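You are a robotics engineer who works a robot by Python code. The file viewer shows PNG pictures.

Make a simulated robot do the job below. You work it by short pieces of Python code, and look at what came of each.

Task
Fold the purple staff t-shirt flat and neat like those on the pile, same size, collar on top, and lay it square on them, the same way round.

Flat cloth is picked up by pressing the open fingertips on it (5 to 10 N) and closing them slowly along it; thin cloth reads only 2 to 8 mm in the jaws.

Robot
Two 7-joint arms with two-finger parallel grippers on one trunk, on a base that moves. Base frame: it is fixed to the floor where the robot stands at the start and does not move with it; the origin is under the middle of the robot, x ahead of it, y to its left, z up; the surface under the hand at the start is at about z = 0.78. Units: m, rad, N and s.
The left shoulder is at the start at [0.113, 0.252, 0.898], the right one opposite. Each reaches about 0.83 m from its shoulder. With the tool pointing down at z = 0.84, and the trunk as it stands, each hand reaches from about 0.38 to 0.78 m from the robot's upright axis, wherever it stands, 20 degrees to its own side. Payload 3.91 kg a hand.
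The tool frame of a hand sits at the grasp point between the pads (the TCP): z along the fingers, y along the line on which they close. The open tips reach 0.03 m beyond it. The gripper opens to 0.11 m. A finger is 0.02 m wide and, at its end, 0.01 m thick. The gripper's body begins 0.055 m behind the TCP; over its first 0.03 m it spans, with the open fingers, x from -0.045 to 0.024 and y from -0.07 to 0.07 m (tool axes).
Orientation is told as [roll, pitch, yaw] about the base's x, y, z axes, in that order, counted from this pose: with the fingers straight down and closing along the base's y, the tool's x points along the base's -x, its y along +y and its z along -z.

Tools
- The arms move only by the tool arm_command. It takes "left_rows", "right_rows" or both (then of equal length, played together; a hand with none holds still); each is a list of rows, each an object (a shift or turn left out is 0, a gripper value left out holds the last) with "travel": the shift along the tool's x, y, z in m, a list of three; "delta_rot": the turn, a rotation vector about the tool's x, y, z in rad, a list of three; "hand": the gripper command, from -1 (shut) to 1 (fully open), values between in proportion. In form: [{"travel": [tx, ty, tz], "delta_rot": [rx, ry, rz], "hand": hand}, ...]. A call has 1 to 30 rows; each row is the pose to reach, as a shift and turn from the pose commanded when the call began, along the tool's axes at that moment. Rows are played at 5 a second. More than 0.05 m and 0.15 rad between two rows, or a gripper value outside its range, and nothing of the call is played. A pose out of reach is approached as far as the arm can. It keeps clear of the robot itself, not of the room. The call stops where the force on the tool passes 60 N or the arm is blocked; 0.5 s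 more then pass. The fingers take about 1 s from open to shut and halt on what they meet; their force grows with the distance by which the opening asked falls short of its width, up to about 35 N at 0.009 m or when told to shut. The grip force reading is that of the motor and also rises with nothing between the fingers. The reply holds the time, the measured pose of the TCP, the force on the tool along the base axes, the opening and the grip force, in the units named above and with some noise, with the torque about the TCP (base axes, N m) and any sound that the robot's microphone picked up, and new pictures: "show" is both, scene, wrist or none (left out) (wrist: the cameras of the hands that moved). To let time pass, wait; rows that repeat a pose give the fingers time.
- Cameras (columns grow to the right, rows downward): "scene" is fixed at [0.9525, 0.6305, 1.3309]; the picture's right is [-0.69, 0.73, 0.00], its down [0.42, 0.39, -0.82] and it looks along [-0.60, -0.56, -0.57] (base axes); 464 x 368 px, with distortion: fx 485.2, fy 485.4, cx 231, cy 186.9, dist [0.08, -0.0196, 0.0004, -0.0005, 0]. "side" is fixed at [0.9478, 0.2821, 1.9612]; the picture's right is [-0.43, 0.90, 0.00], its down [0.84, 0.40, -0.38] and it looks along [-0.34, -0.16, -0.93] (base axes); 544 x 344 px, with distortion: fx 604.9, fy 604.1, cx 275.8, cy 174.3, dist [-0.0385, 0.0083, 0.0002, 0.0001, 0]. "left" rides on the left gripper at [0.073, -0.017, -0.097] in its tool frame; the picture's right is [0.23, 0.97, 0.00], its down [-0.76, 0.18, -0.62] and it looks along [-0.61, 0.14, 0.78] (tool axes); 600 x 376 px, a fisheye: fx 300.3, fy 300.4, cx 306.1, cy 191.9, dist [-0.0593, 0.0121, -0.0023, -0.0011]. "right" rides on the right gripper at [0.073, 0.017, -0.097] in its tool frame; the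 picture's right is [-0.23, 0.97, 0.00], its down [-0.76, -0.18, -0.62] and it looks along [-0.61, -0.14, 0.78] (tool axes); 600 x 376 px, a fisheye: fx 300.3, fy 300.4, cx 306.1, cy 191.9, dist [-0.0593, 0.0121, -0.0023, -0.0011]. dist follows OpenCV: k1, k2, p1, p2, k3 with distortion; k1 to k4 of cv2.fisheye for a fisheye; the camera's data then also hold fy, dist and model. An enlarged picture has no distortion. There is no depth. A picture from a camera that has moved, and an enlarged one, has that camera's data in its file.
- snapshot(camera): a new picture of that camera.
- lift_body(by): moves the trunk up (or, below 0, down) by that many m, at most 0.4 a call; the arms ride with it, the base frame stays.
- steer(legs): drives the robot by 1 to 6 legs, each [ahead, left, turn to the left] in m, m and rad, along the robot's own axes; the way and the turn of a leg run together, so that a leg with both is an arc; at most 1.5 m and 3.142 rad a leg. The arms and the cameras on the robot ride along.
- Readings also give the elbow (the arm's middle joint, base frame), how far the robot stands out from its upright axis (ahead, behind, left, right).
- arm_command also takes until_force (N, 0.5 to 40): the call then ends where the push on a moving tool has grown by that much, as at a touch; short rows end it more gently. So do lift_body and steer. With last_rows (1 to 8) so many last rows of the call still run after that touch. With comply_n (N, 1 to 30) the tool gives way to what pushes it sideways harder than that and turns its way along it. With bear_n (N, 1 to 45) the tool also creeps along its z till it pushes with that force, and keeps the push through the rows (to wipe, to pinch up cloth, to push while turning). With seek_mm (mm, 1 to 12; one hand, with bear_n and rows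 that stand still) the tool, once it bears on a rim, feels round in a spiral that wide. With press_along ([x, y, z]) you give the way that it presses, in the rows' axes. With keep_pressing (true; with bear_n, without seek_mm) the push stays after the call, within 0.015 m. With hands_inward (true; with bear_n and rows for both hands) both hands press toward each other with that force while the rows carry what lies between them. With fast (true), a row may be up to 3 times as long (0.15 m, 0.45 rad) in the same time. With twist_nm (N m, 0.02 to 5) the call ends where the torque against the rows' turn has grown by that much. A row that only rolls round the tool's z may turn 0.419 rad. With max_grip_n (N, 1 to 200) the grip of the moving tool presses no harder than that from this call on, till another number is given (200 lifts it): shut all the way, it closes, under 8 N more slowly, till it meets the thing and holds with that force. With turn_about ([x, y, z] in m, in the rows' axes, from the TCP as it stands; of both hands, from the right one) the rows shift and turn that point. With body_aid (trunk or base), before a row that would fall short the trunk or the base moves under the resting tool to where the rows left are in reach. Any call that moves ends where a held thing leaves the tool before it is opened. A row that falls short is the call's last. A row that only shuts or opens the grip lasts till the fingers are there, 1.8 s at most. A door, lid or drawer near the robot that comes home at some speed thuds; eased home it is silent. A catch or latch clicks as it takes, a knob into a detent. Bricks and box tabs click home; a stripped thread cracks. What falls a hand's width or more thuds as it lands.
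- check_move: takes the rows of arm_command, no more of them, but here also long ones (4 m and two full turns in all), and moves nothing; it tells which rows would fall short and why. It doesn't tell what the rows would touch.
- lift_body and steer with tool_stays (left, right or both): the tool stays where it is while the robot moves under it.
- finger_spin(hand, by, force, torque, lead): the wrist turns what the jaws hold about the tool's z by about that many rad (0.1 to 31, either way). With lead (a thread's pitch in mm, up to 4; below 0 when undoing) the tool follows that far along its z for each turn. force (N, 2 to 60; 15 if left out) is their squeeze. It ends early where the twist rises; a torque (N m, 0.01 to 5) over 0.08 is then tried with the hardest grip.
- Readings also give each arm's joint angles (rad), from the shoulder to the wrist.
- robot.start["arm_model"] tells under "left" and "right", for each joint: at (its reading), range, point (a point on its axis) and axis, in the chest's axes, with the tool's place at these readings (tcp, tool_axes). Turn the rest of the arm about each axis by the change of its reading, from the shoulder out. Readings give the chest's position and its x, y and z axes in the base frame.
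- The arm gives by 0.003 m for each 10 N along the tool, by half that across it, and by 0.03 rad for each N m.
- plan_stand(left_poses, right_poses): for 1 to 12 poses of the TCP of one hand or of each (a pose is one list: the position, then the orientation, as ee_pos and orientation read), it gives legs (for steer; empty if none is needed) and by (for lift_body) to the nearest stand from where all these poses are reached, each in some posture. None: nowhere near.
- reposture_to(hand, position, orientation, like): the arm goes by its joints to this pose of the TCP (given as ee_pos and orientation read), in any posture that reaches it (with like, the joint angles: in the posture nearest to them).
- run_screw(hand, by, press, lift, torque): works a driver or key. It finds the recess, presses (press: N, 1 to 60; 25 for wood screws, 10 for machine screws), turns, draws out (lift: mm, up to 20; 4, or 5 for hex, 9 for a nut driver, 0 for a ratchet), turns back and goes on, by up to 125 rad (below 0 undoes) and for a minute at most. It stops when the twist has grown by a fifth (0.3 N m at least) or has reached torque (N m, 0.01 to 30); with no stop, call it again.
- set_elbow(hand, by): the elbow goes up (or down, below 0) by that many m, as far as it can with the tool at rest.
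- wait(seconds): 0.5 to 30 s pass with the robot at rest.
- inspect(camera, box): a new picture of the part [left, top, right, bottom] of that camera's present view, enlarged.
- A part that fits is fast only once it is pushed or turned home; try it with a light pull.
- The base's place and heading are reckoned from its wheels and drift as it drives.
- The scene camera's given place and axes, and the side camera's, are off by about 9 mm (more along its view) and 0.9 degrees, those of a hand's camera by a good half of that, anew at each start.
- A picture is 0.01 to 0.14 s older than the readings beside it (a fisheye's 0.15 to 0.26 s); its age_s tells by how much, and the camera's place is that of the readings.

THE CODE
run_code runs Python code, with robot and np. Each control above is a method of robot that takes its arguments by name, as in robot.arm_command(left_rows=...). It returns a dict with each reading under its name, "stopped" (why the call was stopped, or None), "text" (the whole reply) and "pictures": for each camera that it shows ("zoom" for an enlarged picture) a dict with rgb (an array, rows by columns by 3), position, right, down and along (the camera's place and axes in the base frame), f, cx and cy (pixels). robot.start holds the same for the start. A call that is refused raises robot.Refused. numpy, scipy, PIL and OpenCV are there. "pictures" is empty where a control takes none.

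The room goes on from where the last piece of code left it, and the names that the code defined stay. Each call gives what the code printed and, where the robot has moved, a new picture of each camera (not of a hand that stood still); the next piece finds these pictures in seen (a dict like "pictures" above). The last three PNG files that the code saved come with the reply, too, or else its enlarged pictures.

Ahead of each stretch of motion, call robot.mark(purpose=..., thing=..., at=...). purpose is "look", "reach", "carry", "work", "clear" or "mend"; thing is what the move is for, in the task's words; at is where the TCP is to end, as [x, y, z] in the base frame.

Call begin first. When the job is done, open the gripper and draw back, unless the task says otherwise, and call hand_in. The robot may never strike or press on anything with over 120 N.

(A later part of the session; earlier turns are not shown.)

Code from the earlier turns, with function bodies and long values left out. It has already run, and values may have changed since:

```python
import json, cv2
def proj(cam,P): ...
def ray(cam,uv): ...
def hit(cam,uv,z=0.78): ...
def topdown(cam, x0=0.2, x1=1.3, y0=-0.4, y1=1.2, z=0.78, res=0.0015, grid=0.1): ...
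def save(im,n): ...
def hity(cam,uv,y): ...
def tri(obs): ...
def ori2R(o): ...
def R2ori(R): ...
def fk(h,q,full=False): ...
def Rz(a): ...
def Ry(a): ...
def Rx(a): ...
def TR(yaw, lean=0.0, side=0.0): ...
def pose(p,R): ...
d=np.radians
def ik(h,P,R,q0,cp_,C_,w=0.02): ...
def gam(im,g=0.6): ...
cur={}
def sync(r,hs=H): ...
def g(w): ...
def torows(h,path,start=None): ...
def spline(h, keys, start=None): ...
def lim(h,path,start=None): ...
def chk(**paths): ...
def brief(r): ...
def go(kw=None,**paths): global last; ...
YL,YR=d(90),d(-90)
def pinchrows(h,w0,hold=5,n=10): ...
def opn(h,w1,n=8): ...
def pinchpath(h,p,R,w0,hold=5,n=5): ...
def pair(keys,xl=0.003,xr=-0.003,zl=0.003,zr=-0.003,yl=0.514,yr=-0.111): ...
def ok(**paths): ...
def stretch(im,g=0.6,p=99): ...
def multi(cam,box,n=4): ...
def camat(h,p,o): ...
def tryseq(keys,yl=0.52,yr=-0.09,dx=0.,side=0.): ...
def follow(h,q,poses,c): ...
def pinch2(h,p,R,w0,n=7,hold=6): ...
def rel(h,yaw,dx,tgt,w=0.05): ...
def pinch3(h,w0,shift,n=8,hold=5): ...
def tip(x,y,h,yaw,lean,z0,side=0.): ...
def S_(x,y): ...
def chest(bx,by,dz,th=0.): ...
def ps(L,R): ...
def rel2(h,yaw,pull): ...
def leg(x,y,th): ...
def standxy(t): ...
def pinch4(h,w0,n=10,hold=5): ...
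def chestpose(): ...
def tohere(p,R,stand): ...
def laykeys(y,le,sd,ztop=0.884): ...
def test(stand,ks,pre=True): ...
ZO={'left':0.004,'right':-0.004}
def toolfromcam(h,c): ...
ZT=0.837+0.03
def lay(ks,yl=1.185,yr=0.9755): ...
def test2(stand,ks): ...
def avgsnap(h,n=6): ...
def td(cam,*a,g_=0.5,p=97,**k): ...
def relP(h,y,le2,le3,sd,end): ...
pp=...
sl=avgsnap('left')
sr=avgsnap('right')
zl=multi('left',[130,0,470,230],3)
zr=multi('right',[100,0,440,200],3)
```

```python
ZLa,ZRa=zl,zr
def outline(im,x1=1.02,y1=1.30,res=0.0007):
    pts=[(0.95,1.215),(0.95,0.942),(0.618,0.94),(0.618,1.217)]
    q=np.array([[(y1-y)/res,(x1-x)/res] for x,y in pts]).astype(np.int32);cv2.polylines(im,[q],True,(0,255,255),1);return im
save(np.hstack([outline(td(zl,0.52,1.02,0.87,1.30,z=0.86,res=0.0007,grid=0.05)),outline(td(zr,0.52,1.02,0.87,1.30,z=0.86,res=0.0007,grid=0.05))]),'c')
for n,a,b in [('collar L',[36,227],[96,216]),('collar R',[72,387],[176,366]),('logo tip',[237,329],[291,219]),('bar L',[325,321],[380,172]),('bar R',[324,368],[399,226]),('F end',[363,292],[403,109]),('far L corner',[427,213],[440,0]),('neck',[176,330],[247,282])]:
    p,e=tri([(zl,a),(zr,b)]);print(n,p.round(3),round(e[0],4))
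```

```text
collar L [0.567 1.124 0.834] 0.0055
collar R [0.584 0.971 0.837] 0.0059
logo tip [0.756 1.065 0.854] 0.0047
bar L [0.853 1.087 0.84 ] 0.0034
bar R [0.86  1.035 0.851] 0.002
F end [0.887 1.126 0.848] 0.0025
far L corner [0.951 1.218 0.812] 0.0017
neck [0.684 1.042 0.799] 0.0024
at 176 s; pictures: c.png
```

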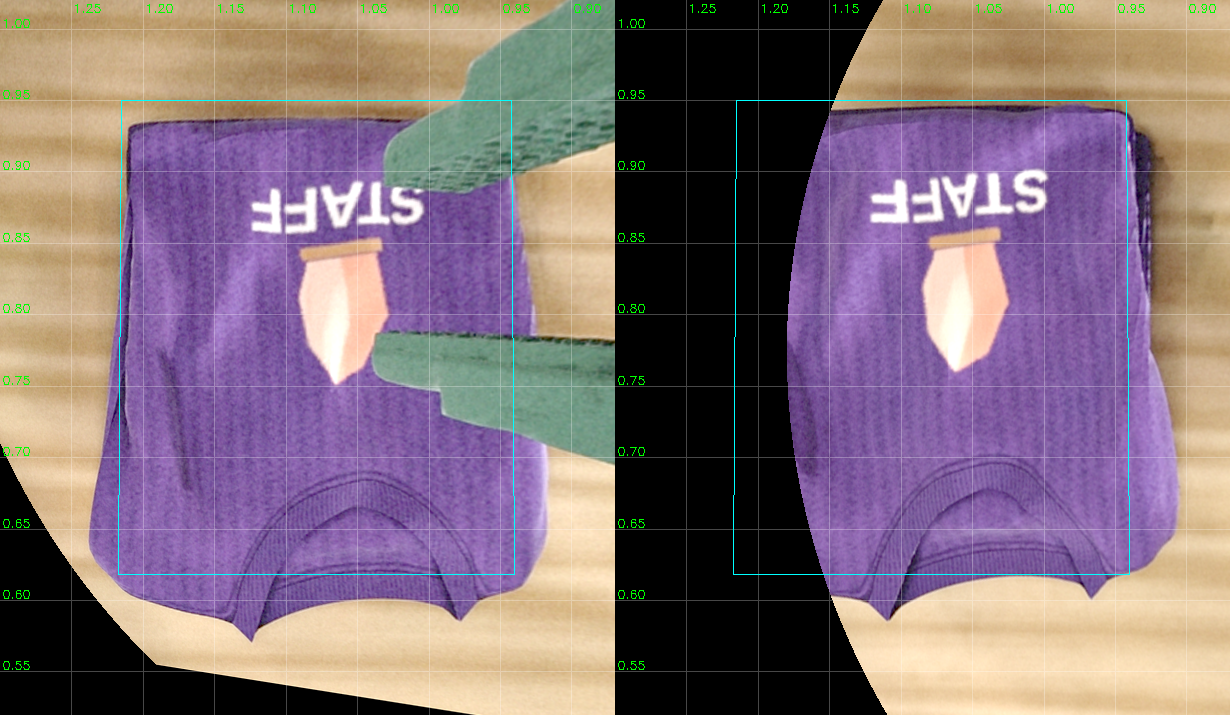

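```python
YT=d(-180)
pl=spline('left',[(13,[0.643,1.184,0.935],TR(YT),0.032)]);ok(left=pl)
robot.mark(purpose='mend',thing='purple staff t-shirt (left shoulder spread out)',at=[0.643,1.184,0.885])
r=go(left=pl)
sl=avgsnap('left');zl=multi('left',[60,0,540,260],3);zr=multi('right',[100,0,440,200],3)
save(cv2.resize(stretch(sl['rgb'],0.5,97),None,fx=2,fy=2),'a')
save(outline(td(zl,0.52,1.02,0.87,1.30,z=0.85,res=0.0007,grid=0.05)),'c')
save(stretch(zr['rgb'],0.5,97),'b')
```

```text
{'left': (0.022, 0.121)} every row is in reach
t 179.2 stopped None
left [0.6417, 1.1829, 0.9347] [0.003, -0.004, -3.14] F [0.2, 0.4, 0.1] w 0.0302 g 0.0 q [2.18, 1.012, -1.813, 1.689, -1.504, 1.447, 0.222] el [0.3378, 1.2209, 1.162]
right [0.7971, 0.8686, 1.1345] [0.138, 0.384, -1.573] F [0.2, 0.3, -0.5] w 0.0297 g 0.0 q [2.41, 0.337, -1.55, 1.607, -1.414, 1.346, 0.209] el [0.7949, 0.4939, 1.2591]
["left joints allow a turn about the tool's z of: [3.142, -2.793]", 'robot x, y, heading: [0.3252, 0.6397, 0.442]', 'chest position: [0.3636, 0.6592, 1.1484]', 'stops so far: 1']
at 179 s; pictures: scene, left, side, a.png, c.png, b.png
```

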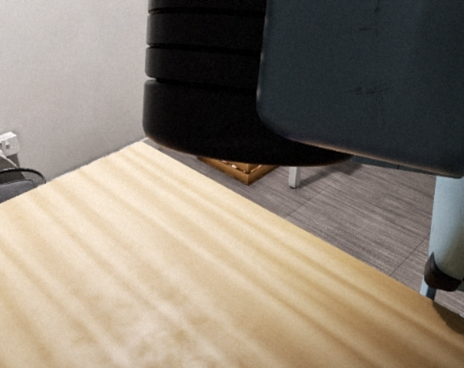

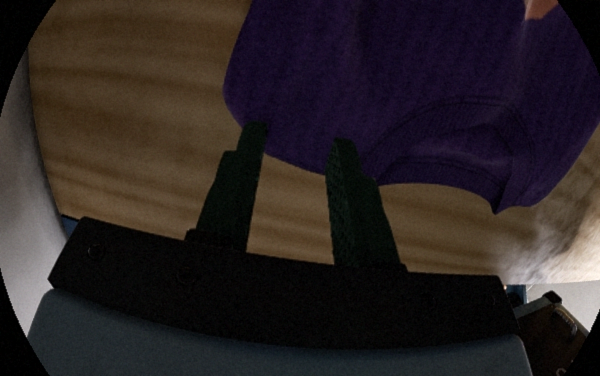

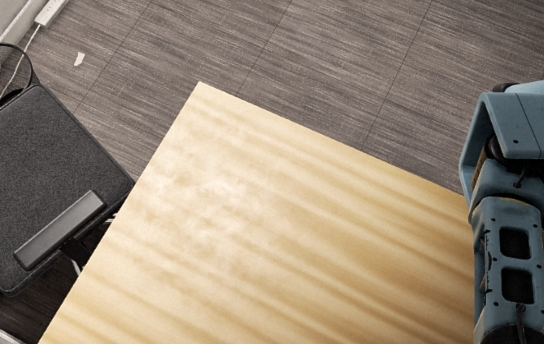

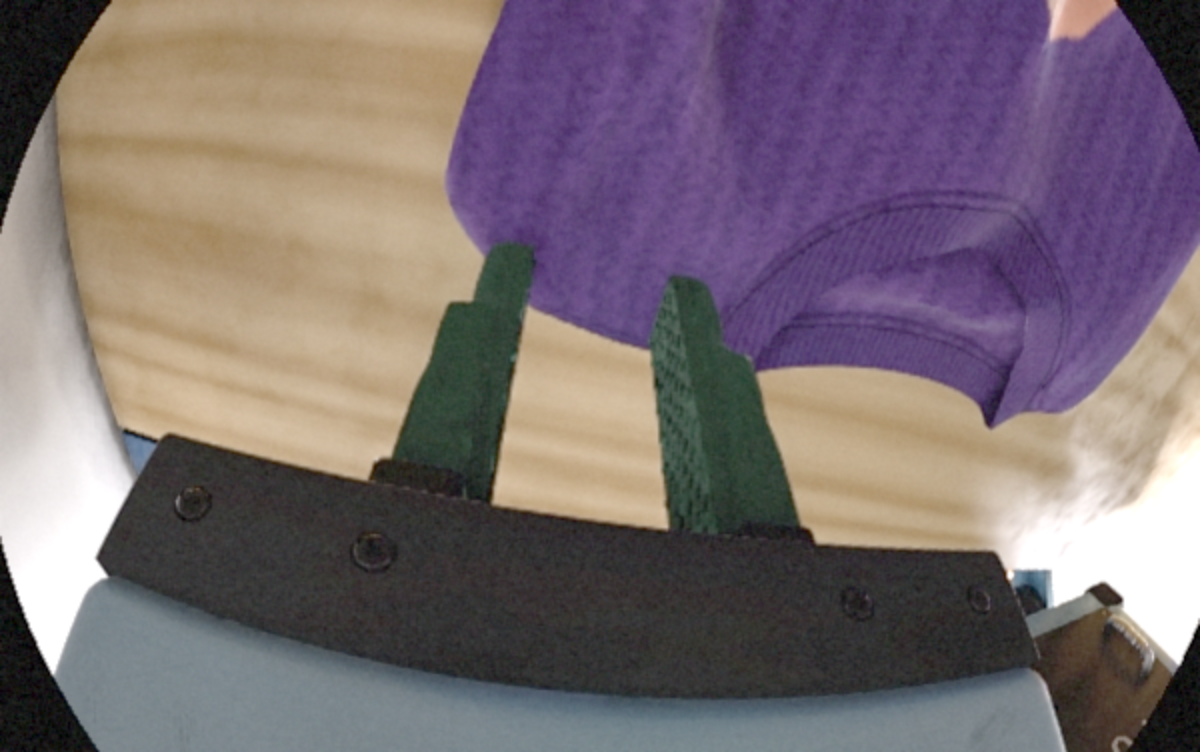

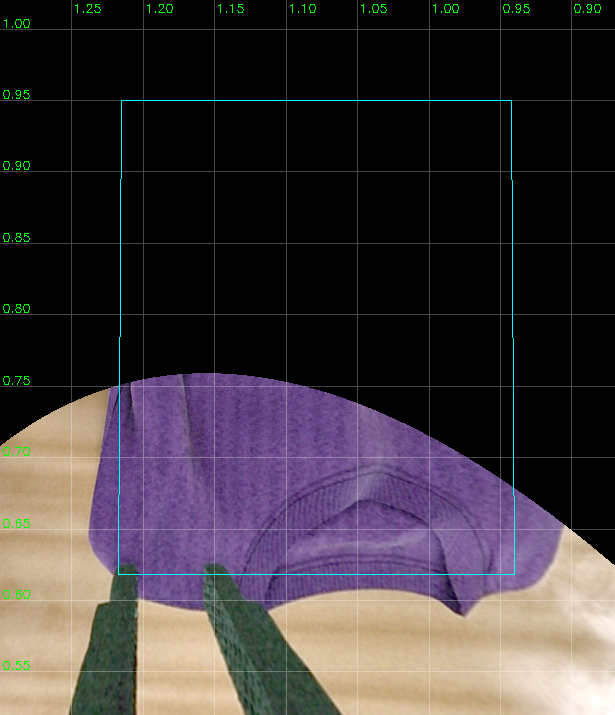

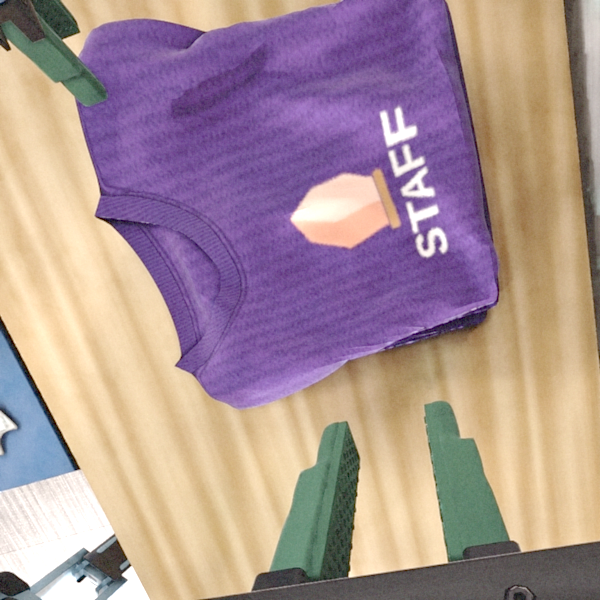

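```python
robot.mark(purpose='mend',thing='purple staff t-shirt (pinch the left shoulder)',at=[0.643,1.184,0.875])
r=go(left=spline('left',[(3,[0.643,1.184,0.888],TR(YT),0.03)]))
r=go(dict(bear_n=6),left=pinch4('left',0.03,n=5,hold=8))
sl=avgsnap('left');zr=multi('right',[100,0,440,200],3)
save(cv2.resize(stretch(sl['rgb'],0.5,97),None,fx=2,fy=2),'a');save(stretch(zr['rgb'],0.5,97),'b')
```

```text
t 181.0 stopped None
left [0.6424, 1.1838, 0.888] [0.004, -0.002, -3.136] F [0.1, -0.2, 0.9] w 0.0302 g 0.1 q [2.11, 0.995, -1.864, 1.665, -1.546, 1.34, 0.223] el [0.3442, 1.22, 1.1481]
right [0.7971, 0.8684, 1.1345] [0.138, 0.384, -1.573] F [0.2, 0.4, -0.2] w 0.0297 g 0.0 q [2.407, 0.337, -1.552, 1.609, -1.414, 1.344, 0.209] el [0.7951, 0.4939, 1.26]
["left joints allow a turn about the tool's z of: [3.142, -2.793]", 'robot x, y, heading: [0.3252, 0.6397, 0.442]', 'chest position: [0.3634, 0.6586, 1.1494]', 'stops so far: 1']
t 184.4 stopped None
left [0.6422, 1.1842, 0.8805] [-0.002, -0.002, 3.142] F [-1.1, 0.4, 6.4] w 0.0028 g 35.4 q [2.093, 0.993, -1.864, 1.662, -1.56, 1.328, 0.22] el [0.345, 1.2203, 1.1441]
right [0.7968, 0.8681, 1.1346] [0.138, 0.386, -1.573] F [0.3, 0.3, -0.2] w 0.0297 g 0.1 q [2.407, 0.337, -1.552, 1.609, -1.414, 1.344, 0.209] el [0.7951, 0.4939, 1.26]
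["left joints allow a turn about the tool's z of: [3.142, -2.793]", 'robot x, y, heading: [0.3252, 0.6397, 0.442]', 'chest position: [0.3631, 0.6582, 1.1494]', 'stops so far: 1']
at 186 s; pictures: scene, left, side, a.png, b.png
```

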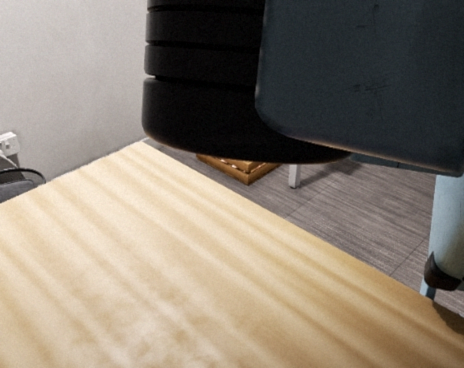

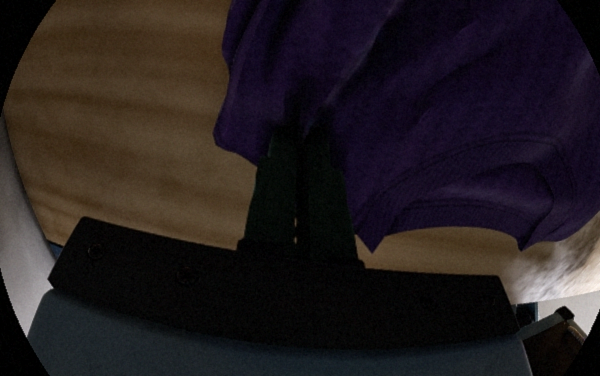

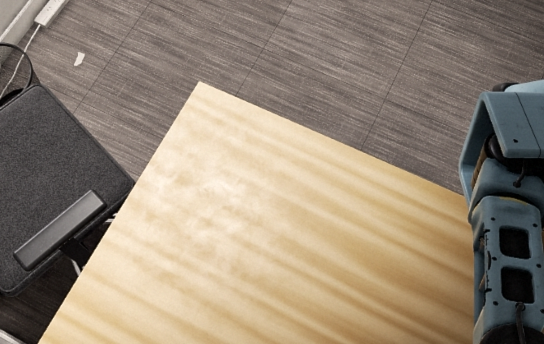

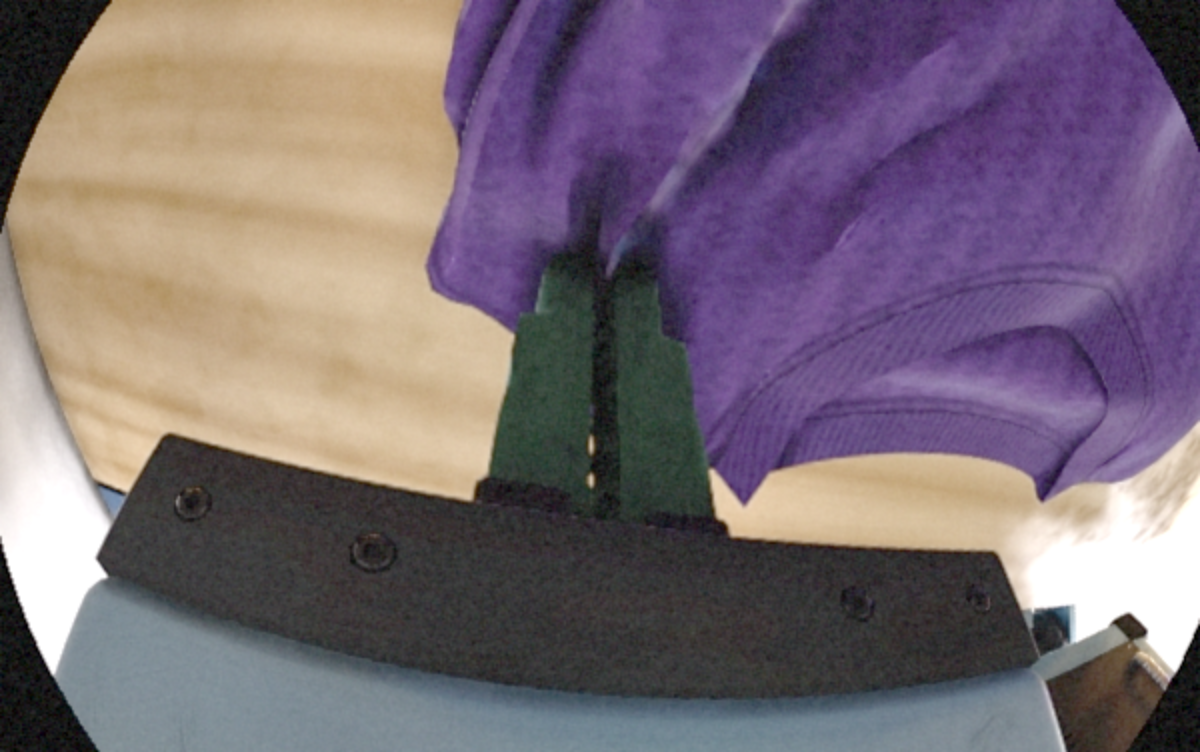

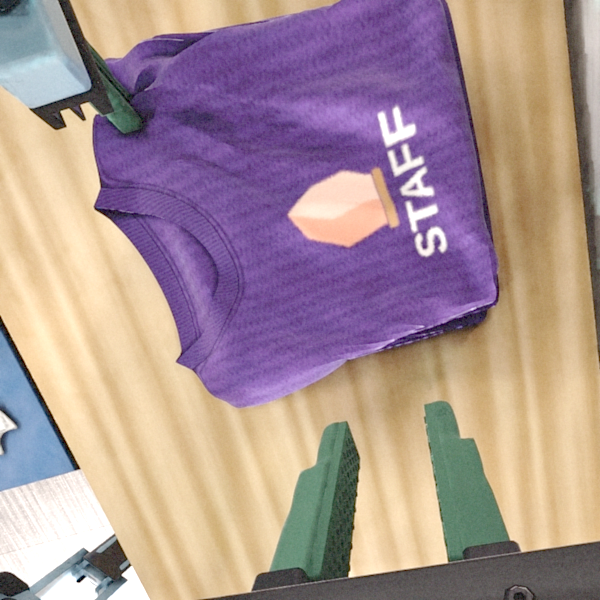

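```python
pl=spline('left',[(2,[0.643,1.180,0.900],TR(YT),0),(8,[0.662,1.105,0.968],TR(YT),0)]);ok(left=pl)
robot.mark(purpose='mend',thing='purple staff t-shirt (tuck the left shoulder under)',at=[0.662,1.105,0.968])
r=go(left=pl)
sl=avgsnap('left');zr=multi('right',[100,0,440,200],3)
save(cv2.resize(stretch(sl['rgb'],0.5,97),None,fx=2,fy=2),'a');save(stretch(zr['rgb'],0.5,97),'b')
```

```text
{'left': (0.023, 0.001)} every row is in reach
t 191.4 stopped None
left [0.6617, 1.1043, 0.9659] [0.004, 0.002, 3.142] F [-0.1, 0.3, 0.0] w 0.0028 g 35.5 q [2.211, 0.904, -1.763, 1.808, -1.473, 1.494, 0.447] el [0.372, 1.2109, 1.1758]
right [0.7973, 0.8682, 1.1344] [0.138, 0.384, -1.573] F [0.4, 0.5, -0.3] w 0.0297 g 0.0 q [2.409, 0.337, -1.552, 1.607, -1.414, 1.344, 0.209] el [0.7951, 0.4939, 1.26]
["left joints allow a turn about the tool's z of: [3.316, -2.618]", 'robot x, y, heading: [0.3253, 0.6396, 0.442]', 'chest position: [0.3636, 0.6583, 1.1494]', 'stops so far: 1']
at 192 s; pictures: scene, left, side, a.png, b.png
```

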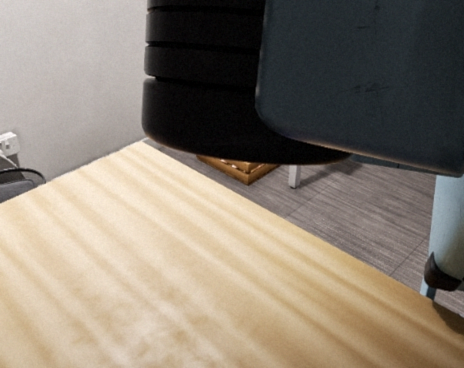

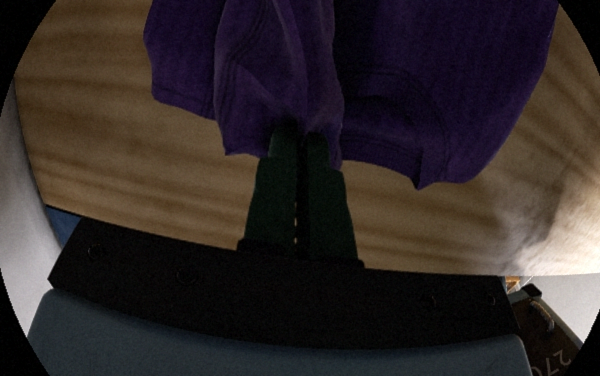

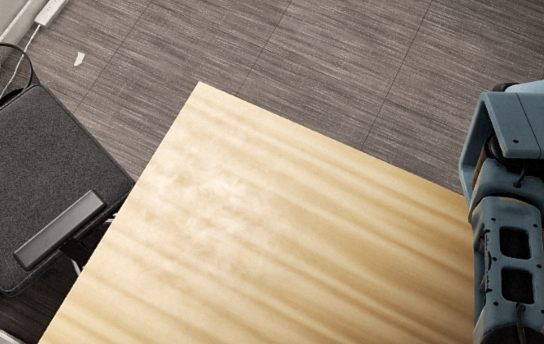

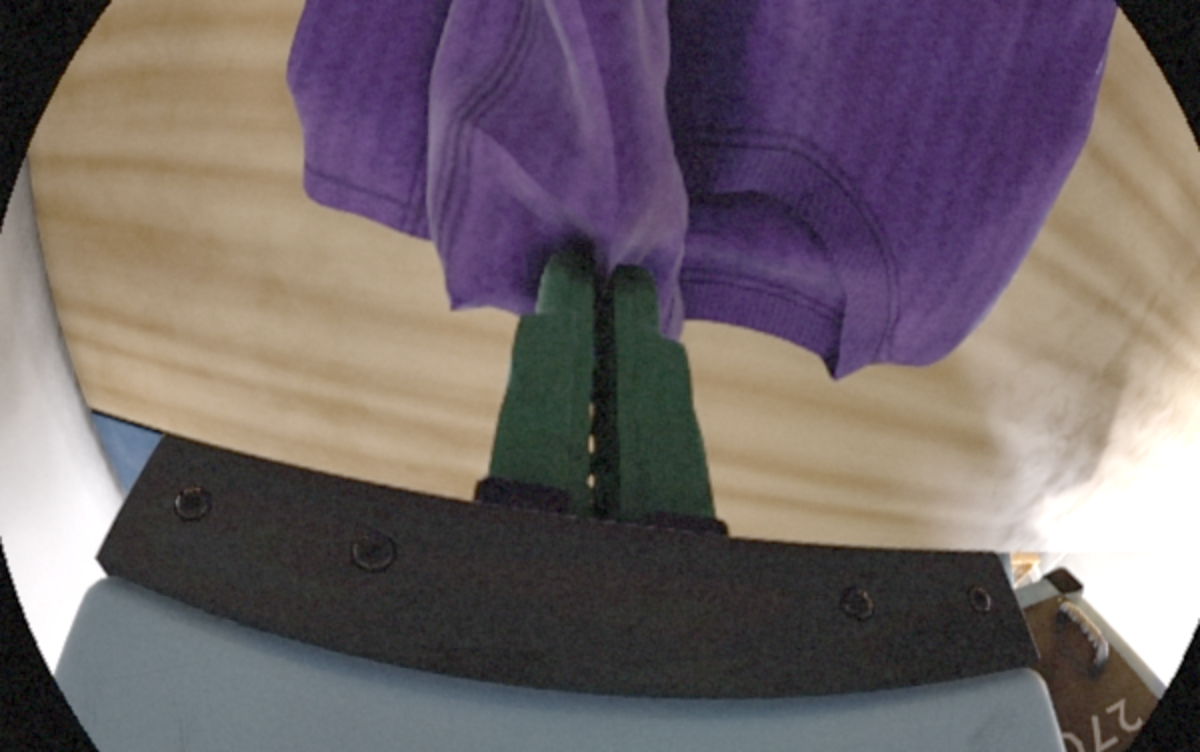

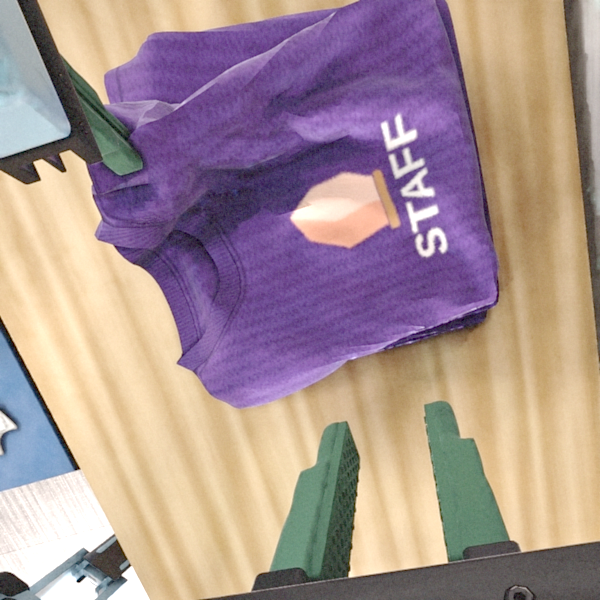

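```python
def tipL(x,y,z,side=0,yaw=YT,lean=0):
    R=TR(yaw,d(lean),d(side));return np.array([x,y,z])-0.03*R[:,2],R
pl=spline('left',[(4,*tipL(0.668,1.072,0.895,0),0),(6,*tipL(0.668,1.068,0.880,-4),0),(12,*tipL(0.662,1.135,0.882,-22),0),(19,*tipL(0.652,1.199,0.868,-32),0)]);ok(left=pl)
robot.mark(purpose='mend',thing='purple staff t-shirt (tuck the left shoulder under)',at=[float(v) for v in pl[-1][0]])
r=go(left=pl)
sl=avgsnap('left');zr=multi('right',[100,0,440,200],3)
save(cv2.resize(stretch(sl['rgb'],0.5,97),None,fx=2,fy=2),'a');save(stretch(zr['rgb'],0.5,97),'b')
```

```text
{'left': (0.018, 0.052)} every row is in reach
t 196.6 stopped None
left [0.6523, 1.2143, 0.8914] [0.56, 0.002, 3.138] F [-0.2, -0.4, 0.5] w 0.0028 g 34.8 q [1.913, 0.925, -1.648, 1.122, -1.019, 1.538, -0.309] el [0.3661, 1.2129, 1.109]
right [0.7972, 0.8685, 1.1344] [0.138, 0.384, -1.573] F [0.1, 0.3, -0.3] w 0.0297 g 0.1 q [2.412, 0.337, -1.55, 1.607, -1.412, 1.347, 0.209] el [0.7951, 0.4938, 1.2591]
["left joints allow a turn about the tool's z of: [2.618, -3.491]", 'robot x, y, heading: [0.3252, 0.6397, 0.442]', 'chest position: [0.3639, 0.659, 1.148]', 'stops so far: 1']
at 197 s; pictures: scene, left, side, a.png, b.png
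```

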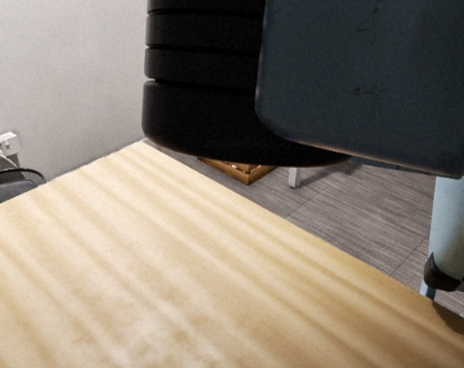

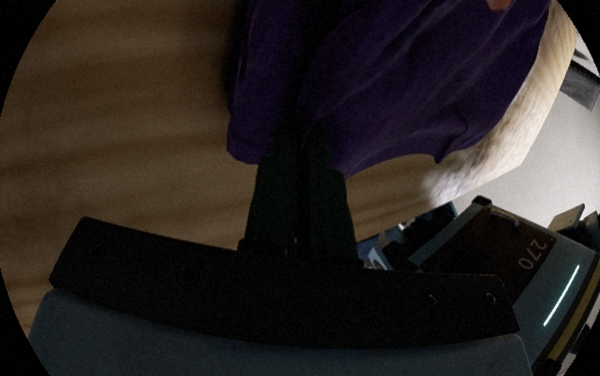

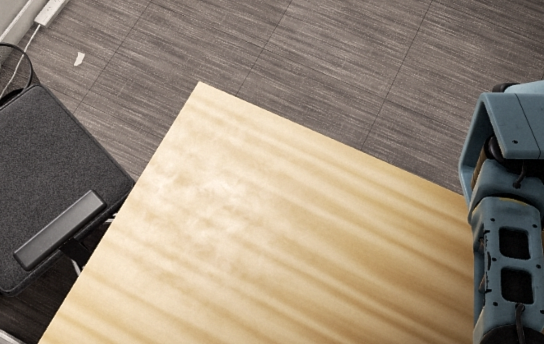

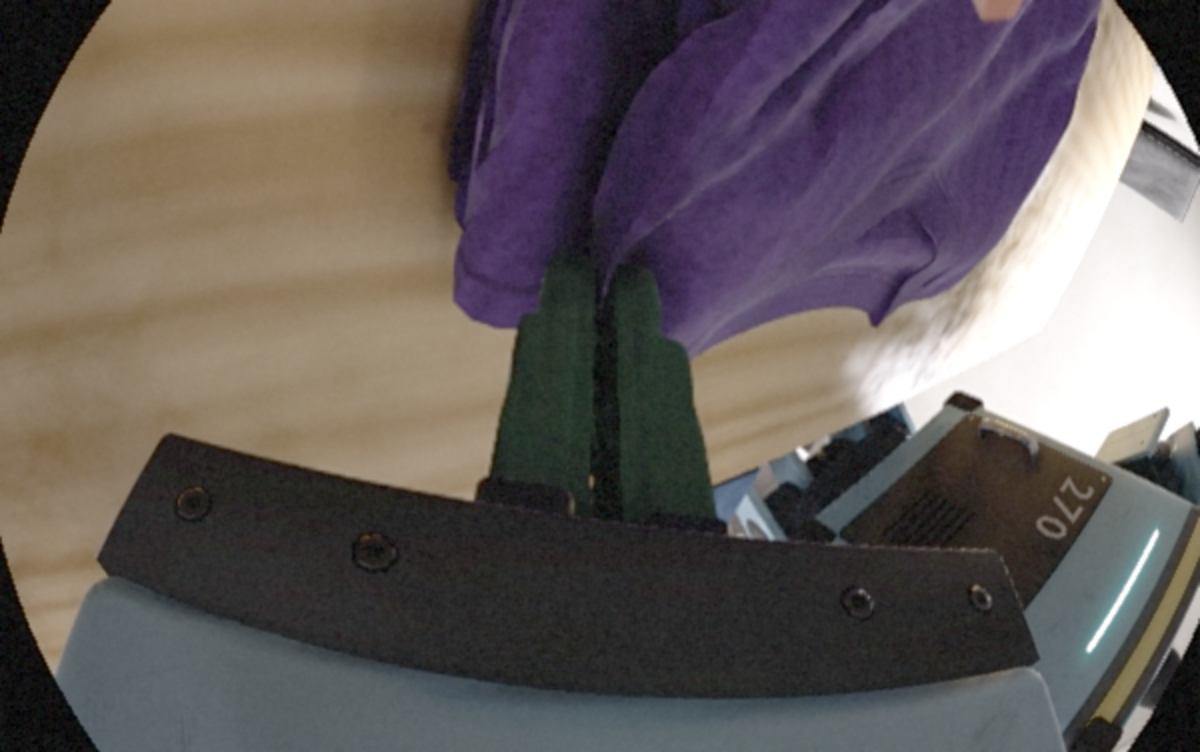

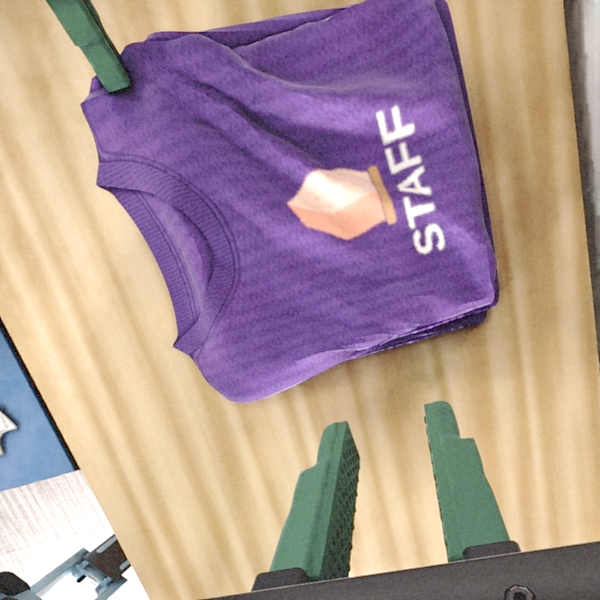

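```python
pl=spline('left',[(2,*tipL(0.644,1.203,0.867,-32),0),(3,*tipL(0.644,1.203,0.869,-32),0.010),(5,*tipL(0.644,1.204,0.872,-32),0.02),(8,*tipL(0.644,1.222,0.895,-32),0.02),
   (14,*tipL(0.68,1.20,1.0,-10,d(-145)),0.03),(22,*tipL(0.78,1.12,1.17,10,d(-90),-5),0.0)]);ok(left=pl)
robot.mark(purpose='clear',thing='purple staff t-shirt',at=[float(v) for v in pl[-1][0]])
r=go(left=pl)
zl=multi('left',[130,0,470,230],3);zr=multi('right',[100,0,440,200],3)
save(stretch(zl['rgb'],0.5,97),'a');save(stretch(zr['rgb'],0.5,97),'b')
save(np.hstack([outline(td(zl,0.52,1.02,0.87,1.30,z=0.86,res=0.0007,grid=0.05)),outline(td(zr,0.52,1.02,0.87,1.30,z=0.86,res=0.0007,grid=0.05))]),'c')
```

```text
{'left': (0.031, 0.126)} every row is in reach
t 201.6 stopped None
left [0.7765, 1.1147, 1.1977] [0.089, 0.167, -1.567] F [0.1, 0.3, 0.1] w 0.0 g 27.8 q [2.59, 0.445, -1.801, 1.094, -1.319, 1.758, 1.73] el [0.4649, 1.116, 1.298]
right [0.7972, 0.8683, 1.1345] [0.138, 0.384, -1.573] F [0.0, 0.5, -0.5] w 0.0297 g 0.2 q [2.412, 0.335, -1.548, 1.607, -1.412, 1.347, 0.209] el [0.7951, 0.4938, 1.2591]
["left joints allow a turn about the tool's z of: [4.712, -1.222]", 'robot x, y, heading: [0.3252, 0.6396, 0.442]', 'chest position: [0.3638, 0.6587, 1.1477]', 'stops so far: 1']
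at 202 s; pictures: scene, left, side, a.png, b.png, c.png
```

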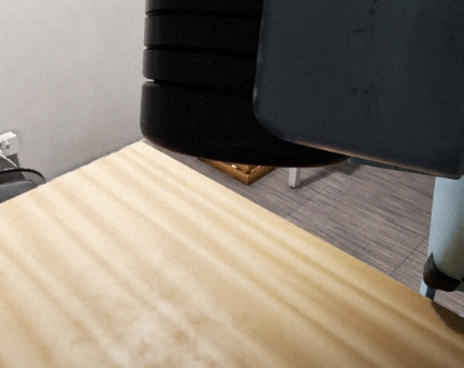

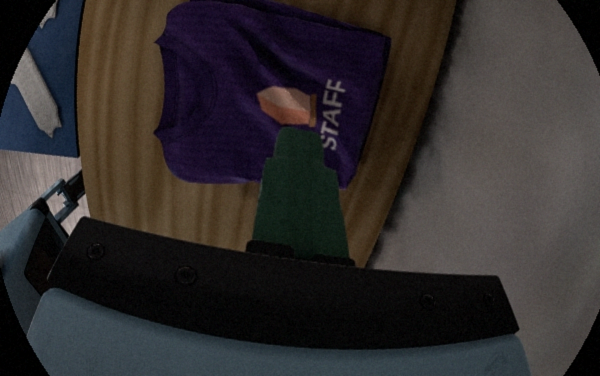

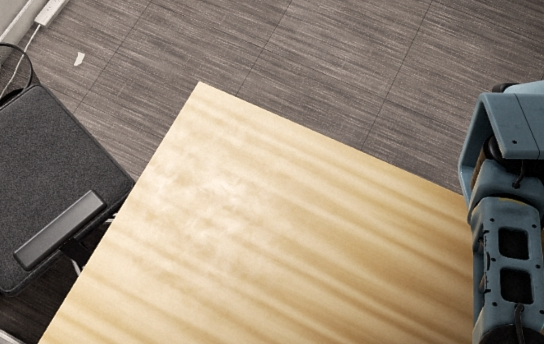

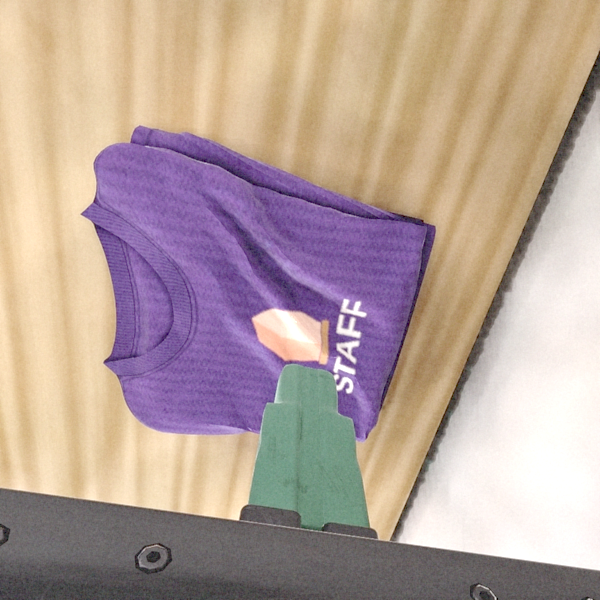

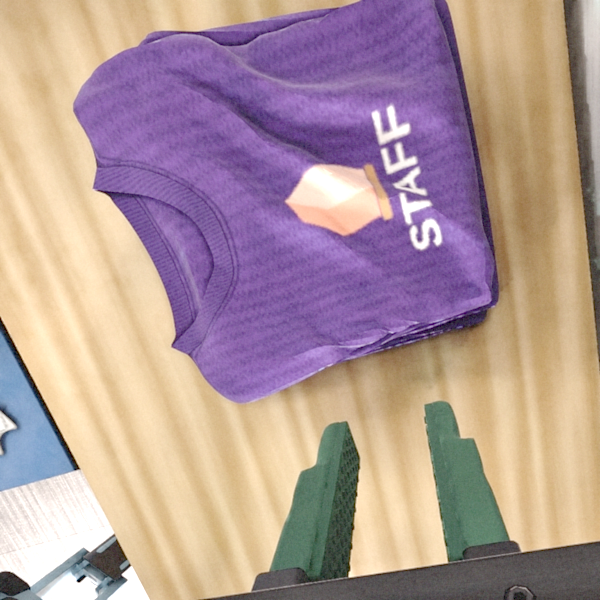

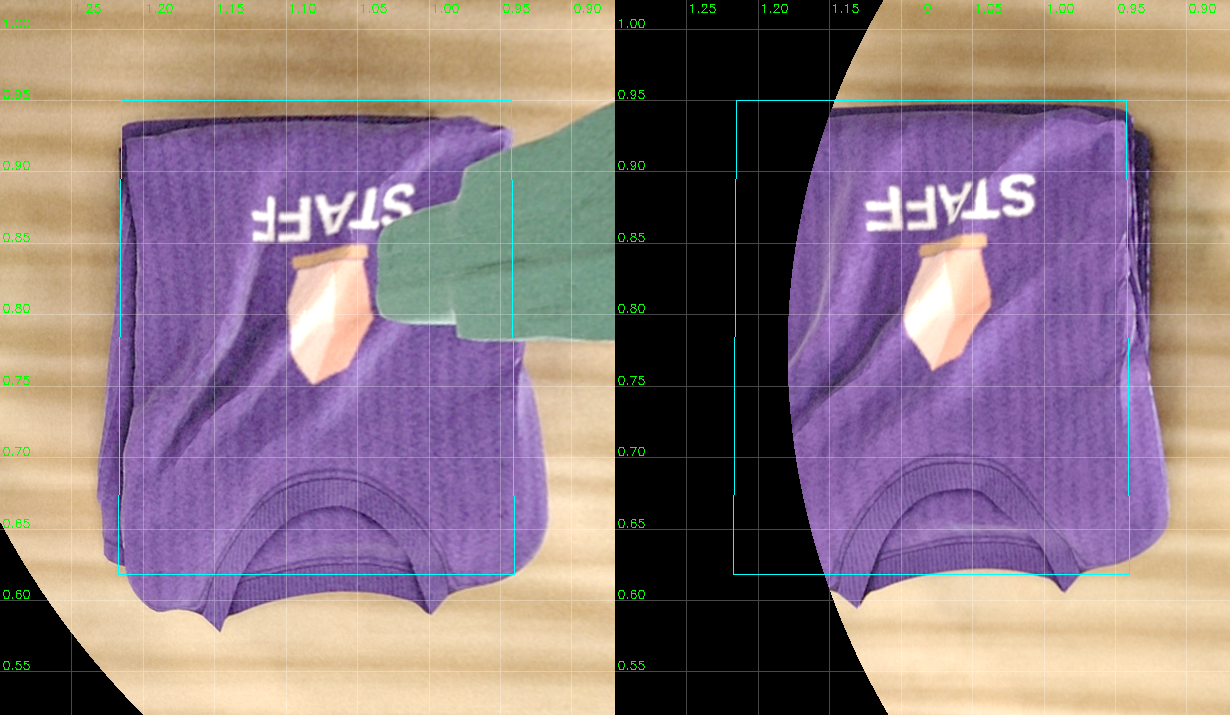

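```python
from scipy.ndimage import gaussian_filter, median_filter
def heightmap(c1,c2,x0=0.55,x1=0.98,y0=0.89,y1=1.26,res=0.001,zs=np.arange(0.81,0.92,0.002),dxs=np.arange(0.004,0.0161,0.001),sg=7):
    def tdg(c,z,dx=0):
        t=dict(c);t['rgb']=np.log(c['rgb'].astype(np.float32).sum(2)+6).astype(np.float32)
        xs=np.arange(x1,x0,-res);ys=np.arange(y1,y0,-res);Y,X=np.meshgrid(ys,xs)
        uv=proj(t,np.stack([X+dx,Y,np.full_like(X,z)],-1)).astype(np.float32)
        im=cv2.remap(t['rgb'],uv[...,0],uv[...,1],cv2.INTER_LINEAR)
        return cv2.GaussianBlur(im,(0,0),1.0)-cv2.GaussianBlur(im,(0,0),4)
    G=lambda a:cv2.GaussianBlur(a,(0,0),sg)
    best=None;vol=[]
    for z in zs:
        a=tdg(c1,z);aa=G(a*a);m=None
        for dx in dxs:
            b=tdg(c2,z,dx);n=G(a*b)/np.sqrt(aa*G(b*b)+1e-12);m=n if m is None else np.maximum(m,n)
        vol.append(m)
    vol=np.array(vol);return zs[vol.argmax(0)],vol.max(0)
def showh(Z,Q,lo=0.83,hi=0.90,x1=0.98,y1=1.26,res=0.001,thr=0.45):
    im=cv2.applyColorMap((np.clip((Z-lo)/(hi-lo),0,1)*255).astype(np.uint8),cv2.COLORMAP_JET)[...,::-1].copy();im[Q<thr]=0
    im=cv2.resize(im,None,fx=2,fy=2,interpolation=cv2.INTER_NEAREST)
    for r_ in range(25,Z.shape[0],35):
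        for c_ in range(20,Z.shape[1],35):
            if Q[r_,c_]>thr: cv2.putText(im,'%d'%round(np.median(Z[r_-3:r_+4,c_-3:c_+4])*1000),(2*c_-16,2*r_+5),0,0.5,(255,255,255),1)
    return im
hl=multi('left',[150,0,400,200],6);hr=multi('right',[110,0,400,150],6)
Z,Q=heightmap(hl,hr);save(showh(Z,Q),'a')
Z,Q=heightmap(ZLa,ZRa);save(showh(Z,Q),'b')
```

```text
at 202 s; pictures: a.png, b.png
```

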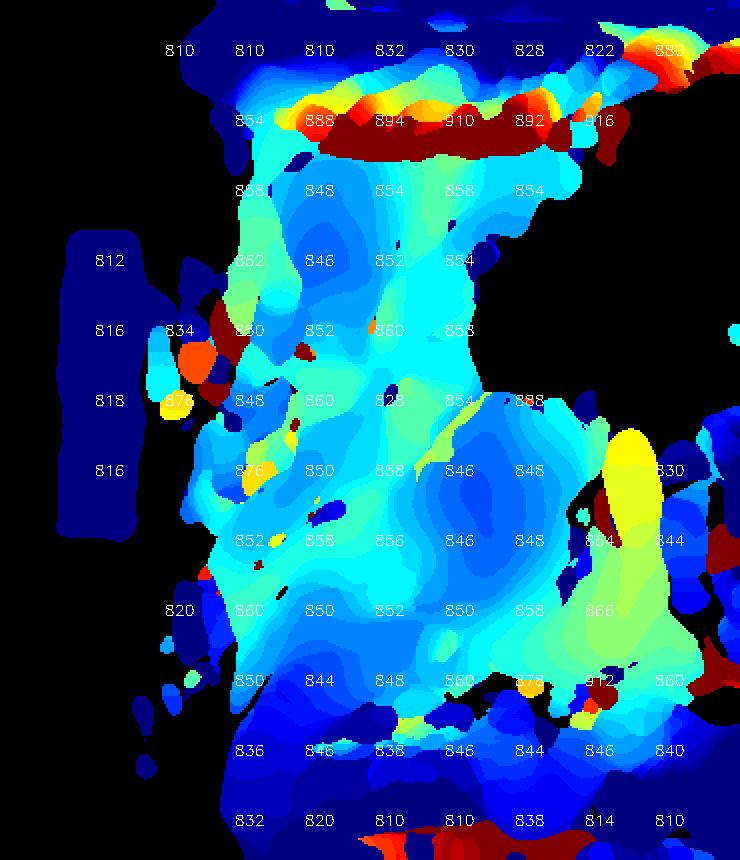

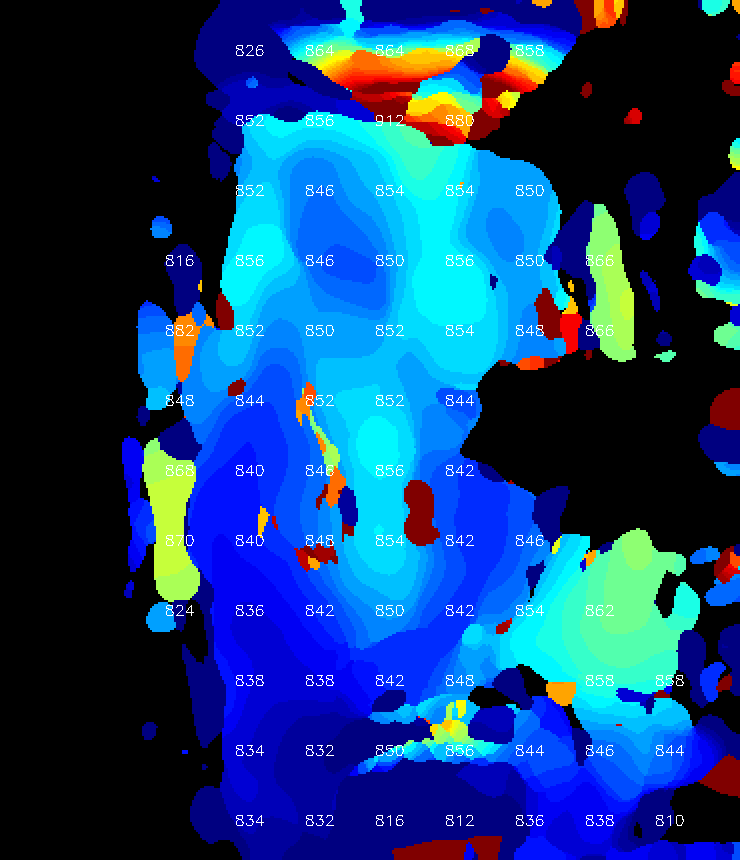

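```python
seqL=[tipL(0.648,0.961,0.90),tipL(0.648,0.961,0.845),tipL(0.665,1.05,0.935),tipL(0.668,1.075,0.88,4),tipL(0.66,1.02,0.882,22),tipL(0.648,0.963,0.868,32),tipL(0.648,0.94,0.895,32)]
print(robot.check_move(left_rows=torows('left',seqL))['text'])
for e in [tip(0.84,0.78,0.25,YR,-8,ZT,32),tip(0.86,0.72,0.25,YR,-8,ZT,38)]:
    print(robot.check_move(left_rows=torows('left',seqL),right_rows=torows('right',[e]*len(seqL)))['text'])
seqR=[tipL(0.648,0.961,0.90),tipL(0.648,0.961,0.845),tipL(0.665,1.05,0.935,10),tipL(0.668,1.075,0.88,15),tipL(0.66,1.02,0.882,22),tipL(0.648,0.963,0.868,32),tipL(0.648,0.94,0.895,32)]
print(robot.check_move(right_rows=torows('right',seqR))['text'])
```

```text
every row is in reach
every row is in reach
every row is in reach
right hand would fall short: row 3, 4 (row 3: the arm would meet the robot's body; short by 0.062 m and 0.105 rad; another posture of the arm reaches the last pose; with body_aid the robot looks for a place from which the rows are in reach)
at 202 s; pictures: scene, side
```

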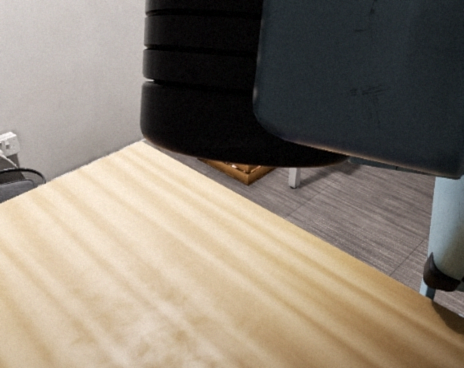

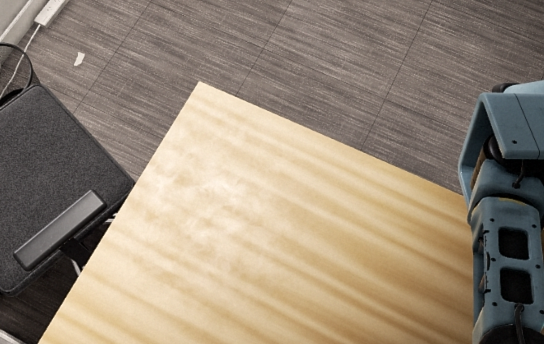

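```python
pl=spline('left',[(8,[0.69,1.02,1.04],TR(d(-140)),0.028),(14,[0.655,0.962,0.935],TR(YT),0.028),(17,[0.655,0.961,0.895],TR(YT),0.028)]);ok(left=pl)
robot.mark(purpose='mend',thing='purple staff t-shirt (right shoulder spread out)',at=[0.655,0.961,0.88])
r=go(left=pl)
sl=avgsnap('left');zr=multi('right',[100,0,440,200],3)
save(cv2.resize(stretch(sl['rgb'],0.5,97),None,fx=2,fy=2),'a');save(stretch(zr['rgb'],0.5,97),'b')
```

```text
{'left': (0.028, 0.116)} every row is in reach
t 205.3 stopped None
left [0.6549, 0.9605, 0.8933] [0.0, 0.0, 3.142] F [0.0, 0.1, 0.4] w 0.028 g 0.0 q [2.138, 0.656, -1.866, 2.018, -1.597, 1.325, 0.909] el [0.448, 1.1771, 1.158]
right [0.7971, 0.8685, 1.1345] [0.138, 0.384, -1.573] F [0.2, 0.4, -0.2] w 0.0297 g 0.0 q [2.414, 0.335, -1.548, 1.607, -1.412, 1.349, 0.209] el [0.7951, 0.4938, 1.2591]
["left joints allow a turn about the tool's z of: [3.84, -2.094]", 'robot x, y, heading: [0.3252, 0.6397, 0.442]', 'chest position: [0.364, 0.6591, 1.1474]', 'stops so far: 1']
at 206 s; pictures: scene, left, side, a.png, b.png
```

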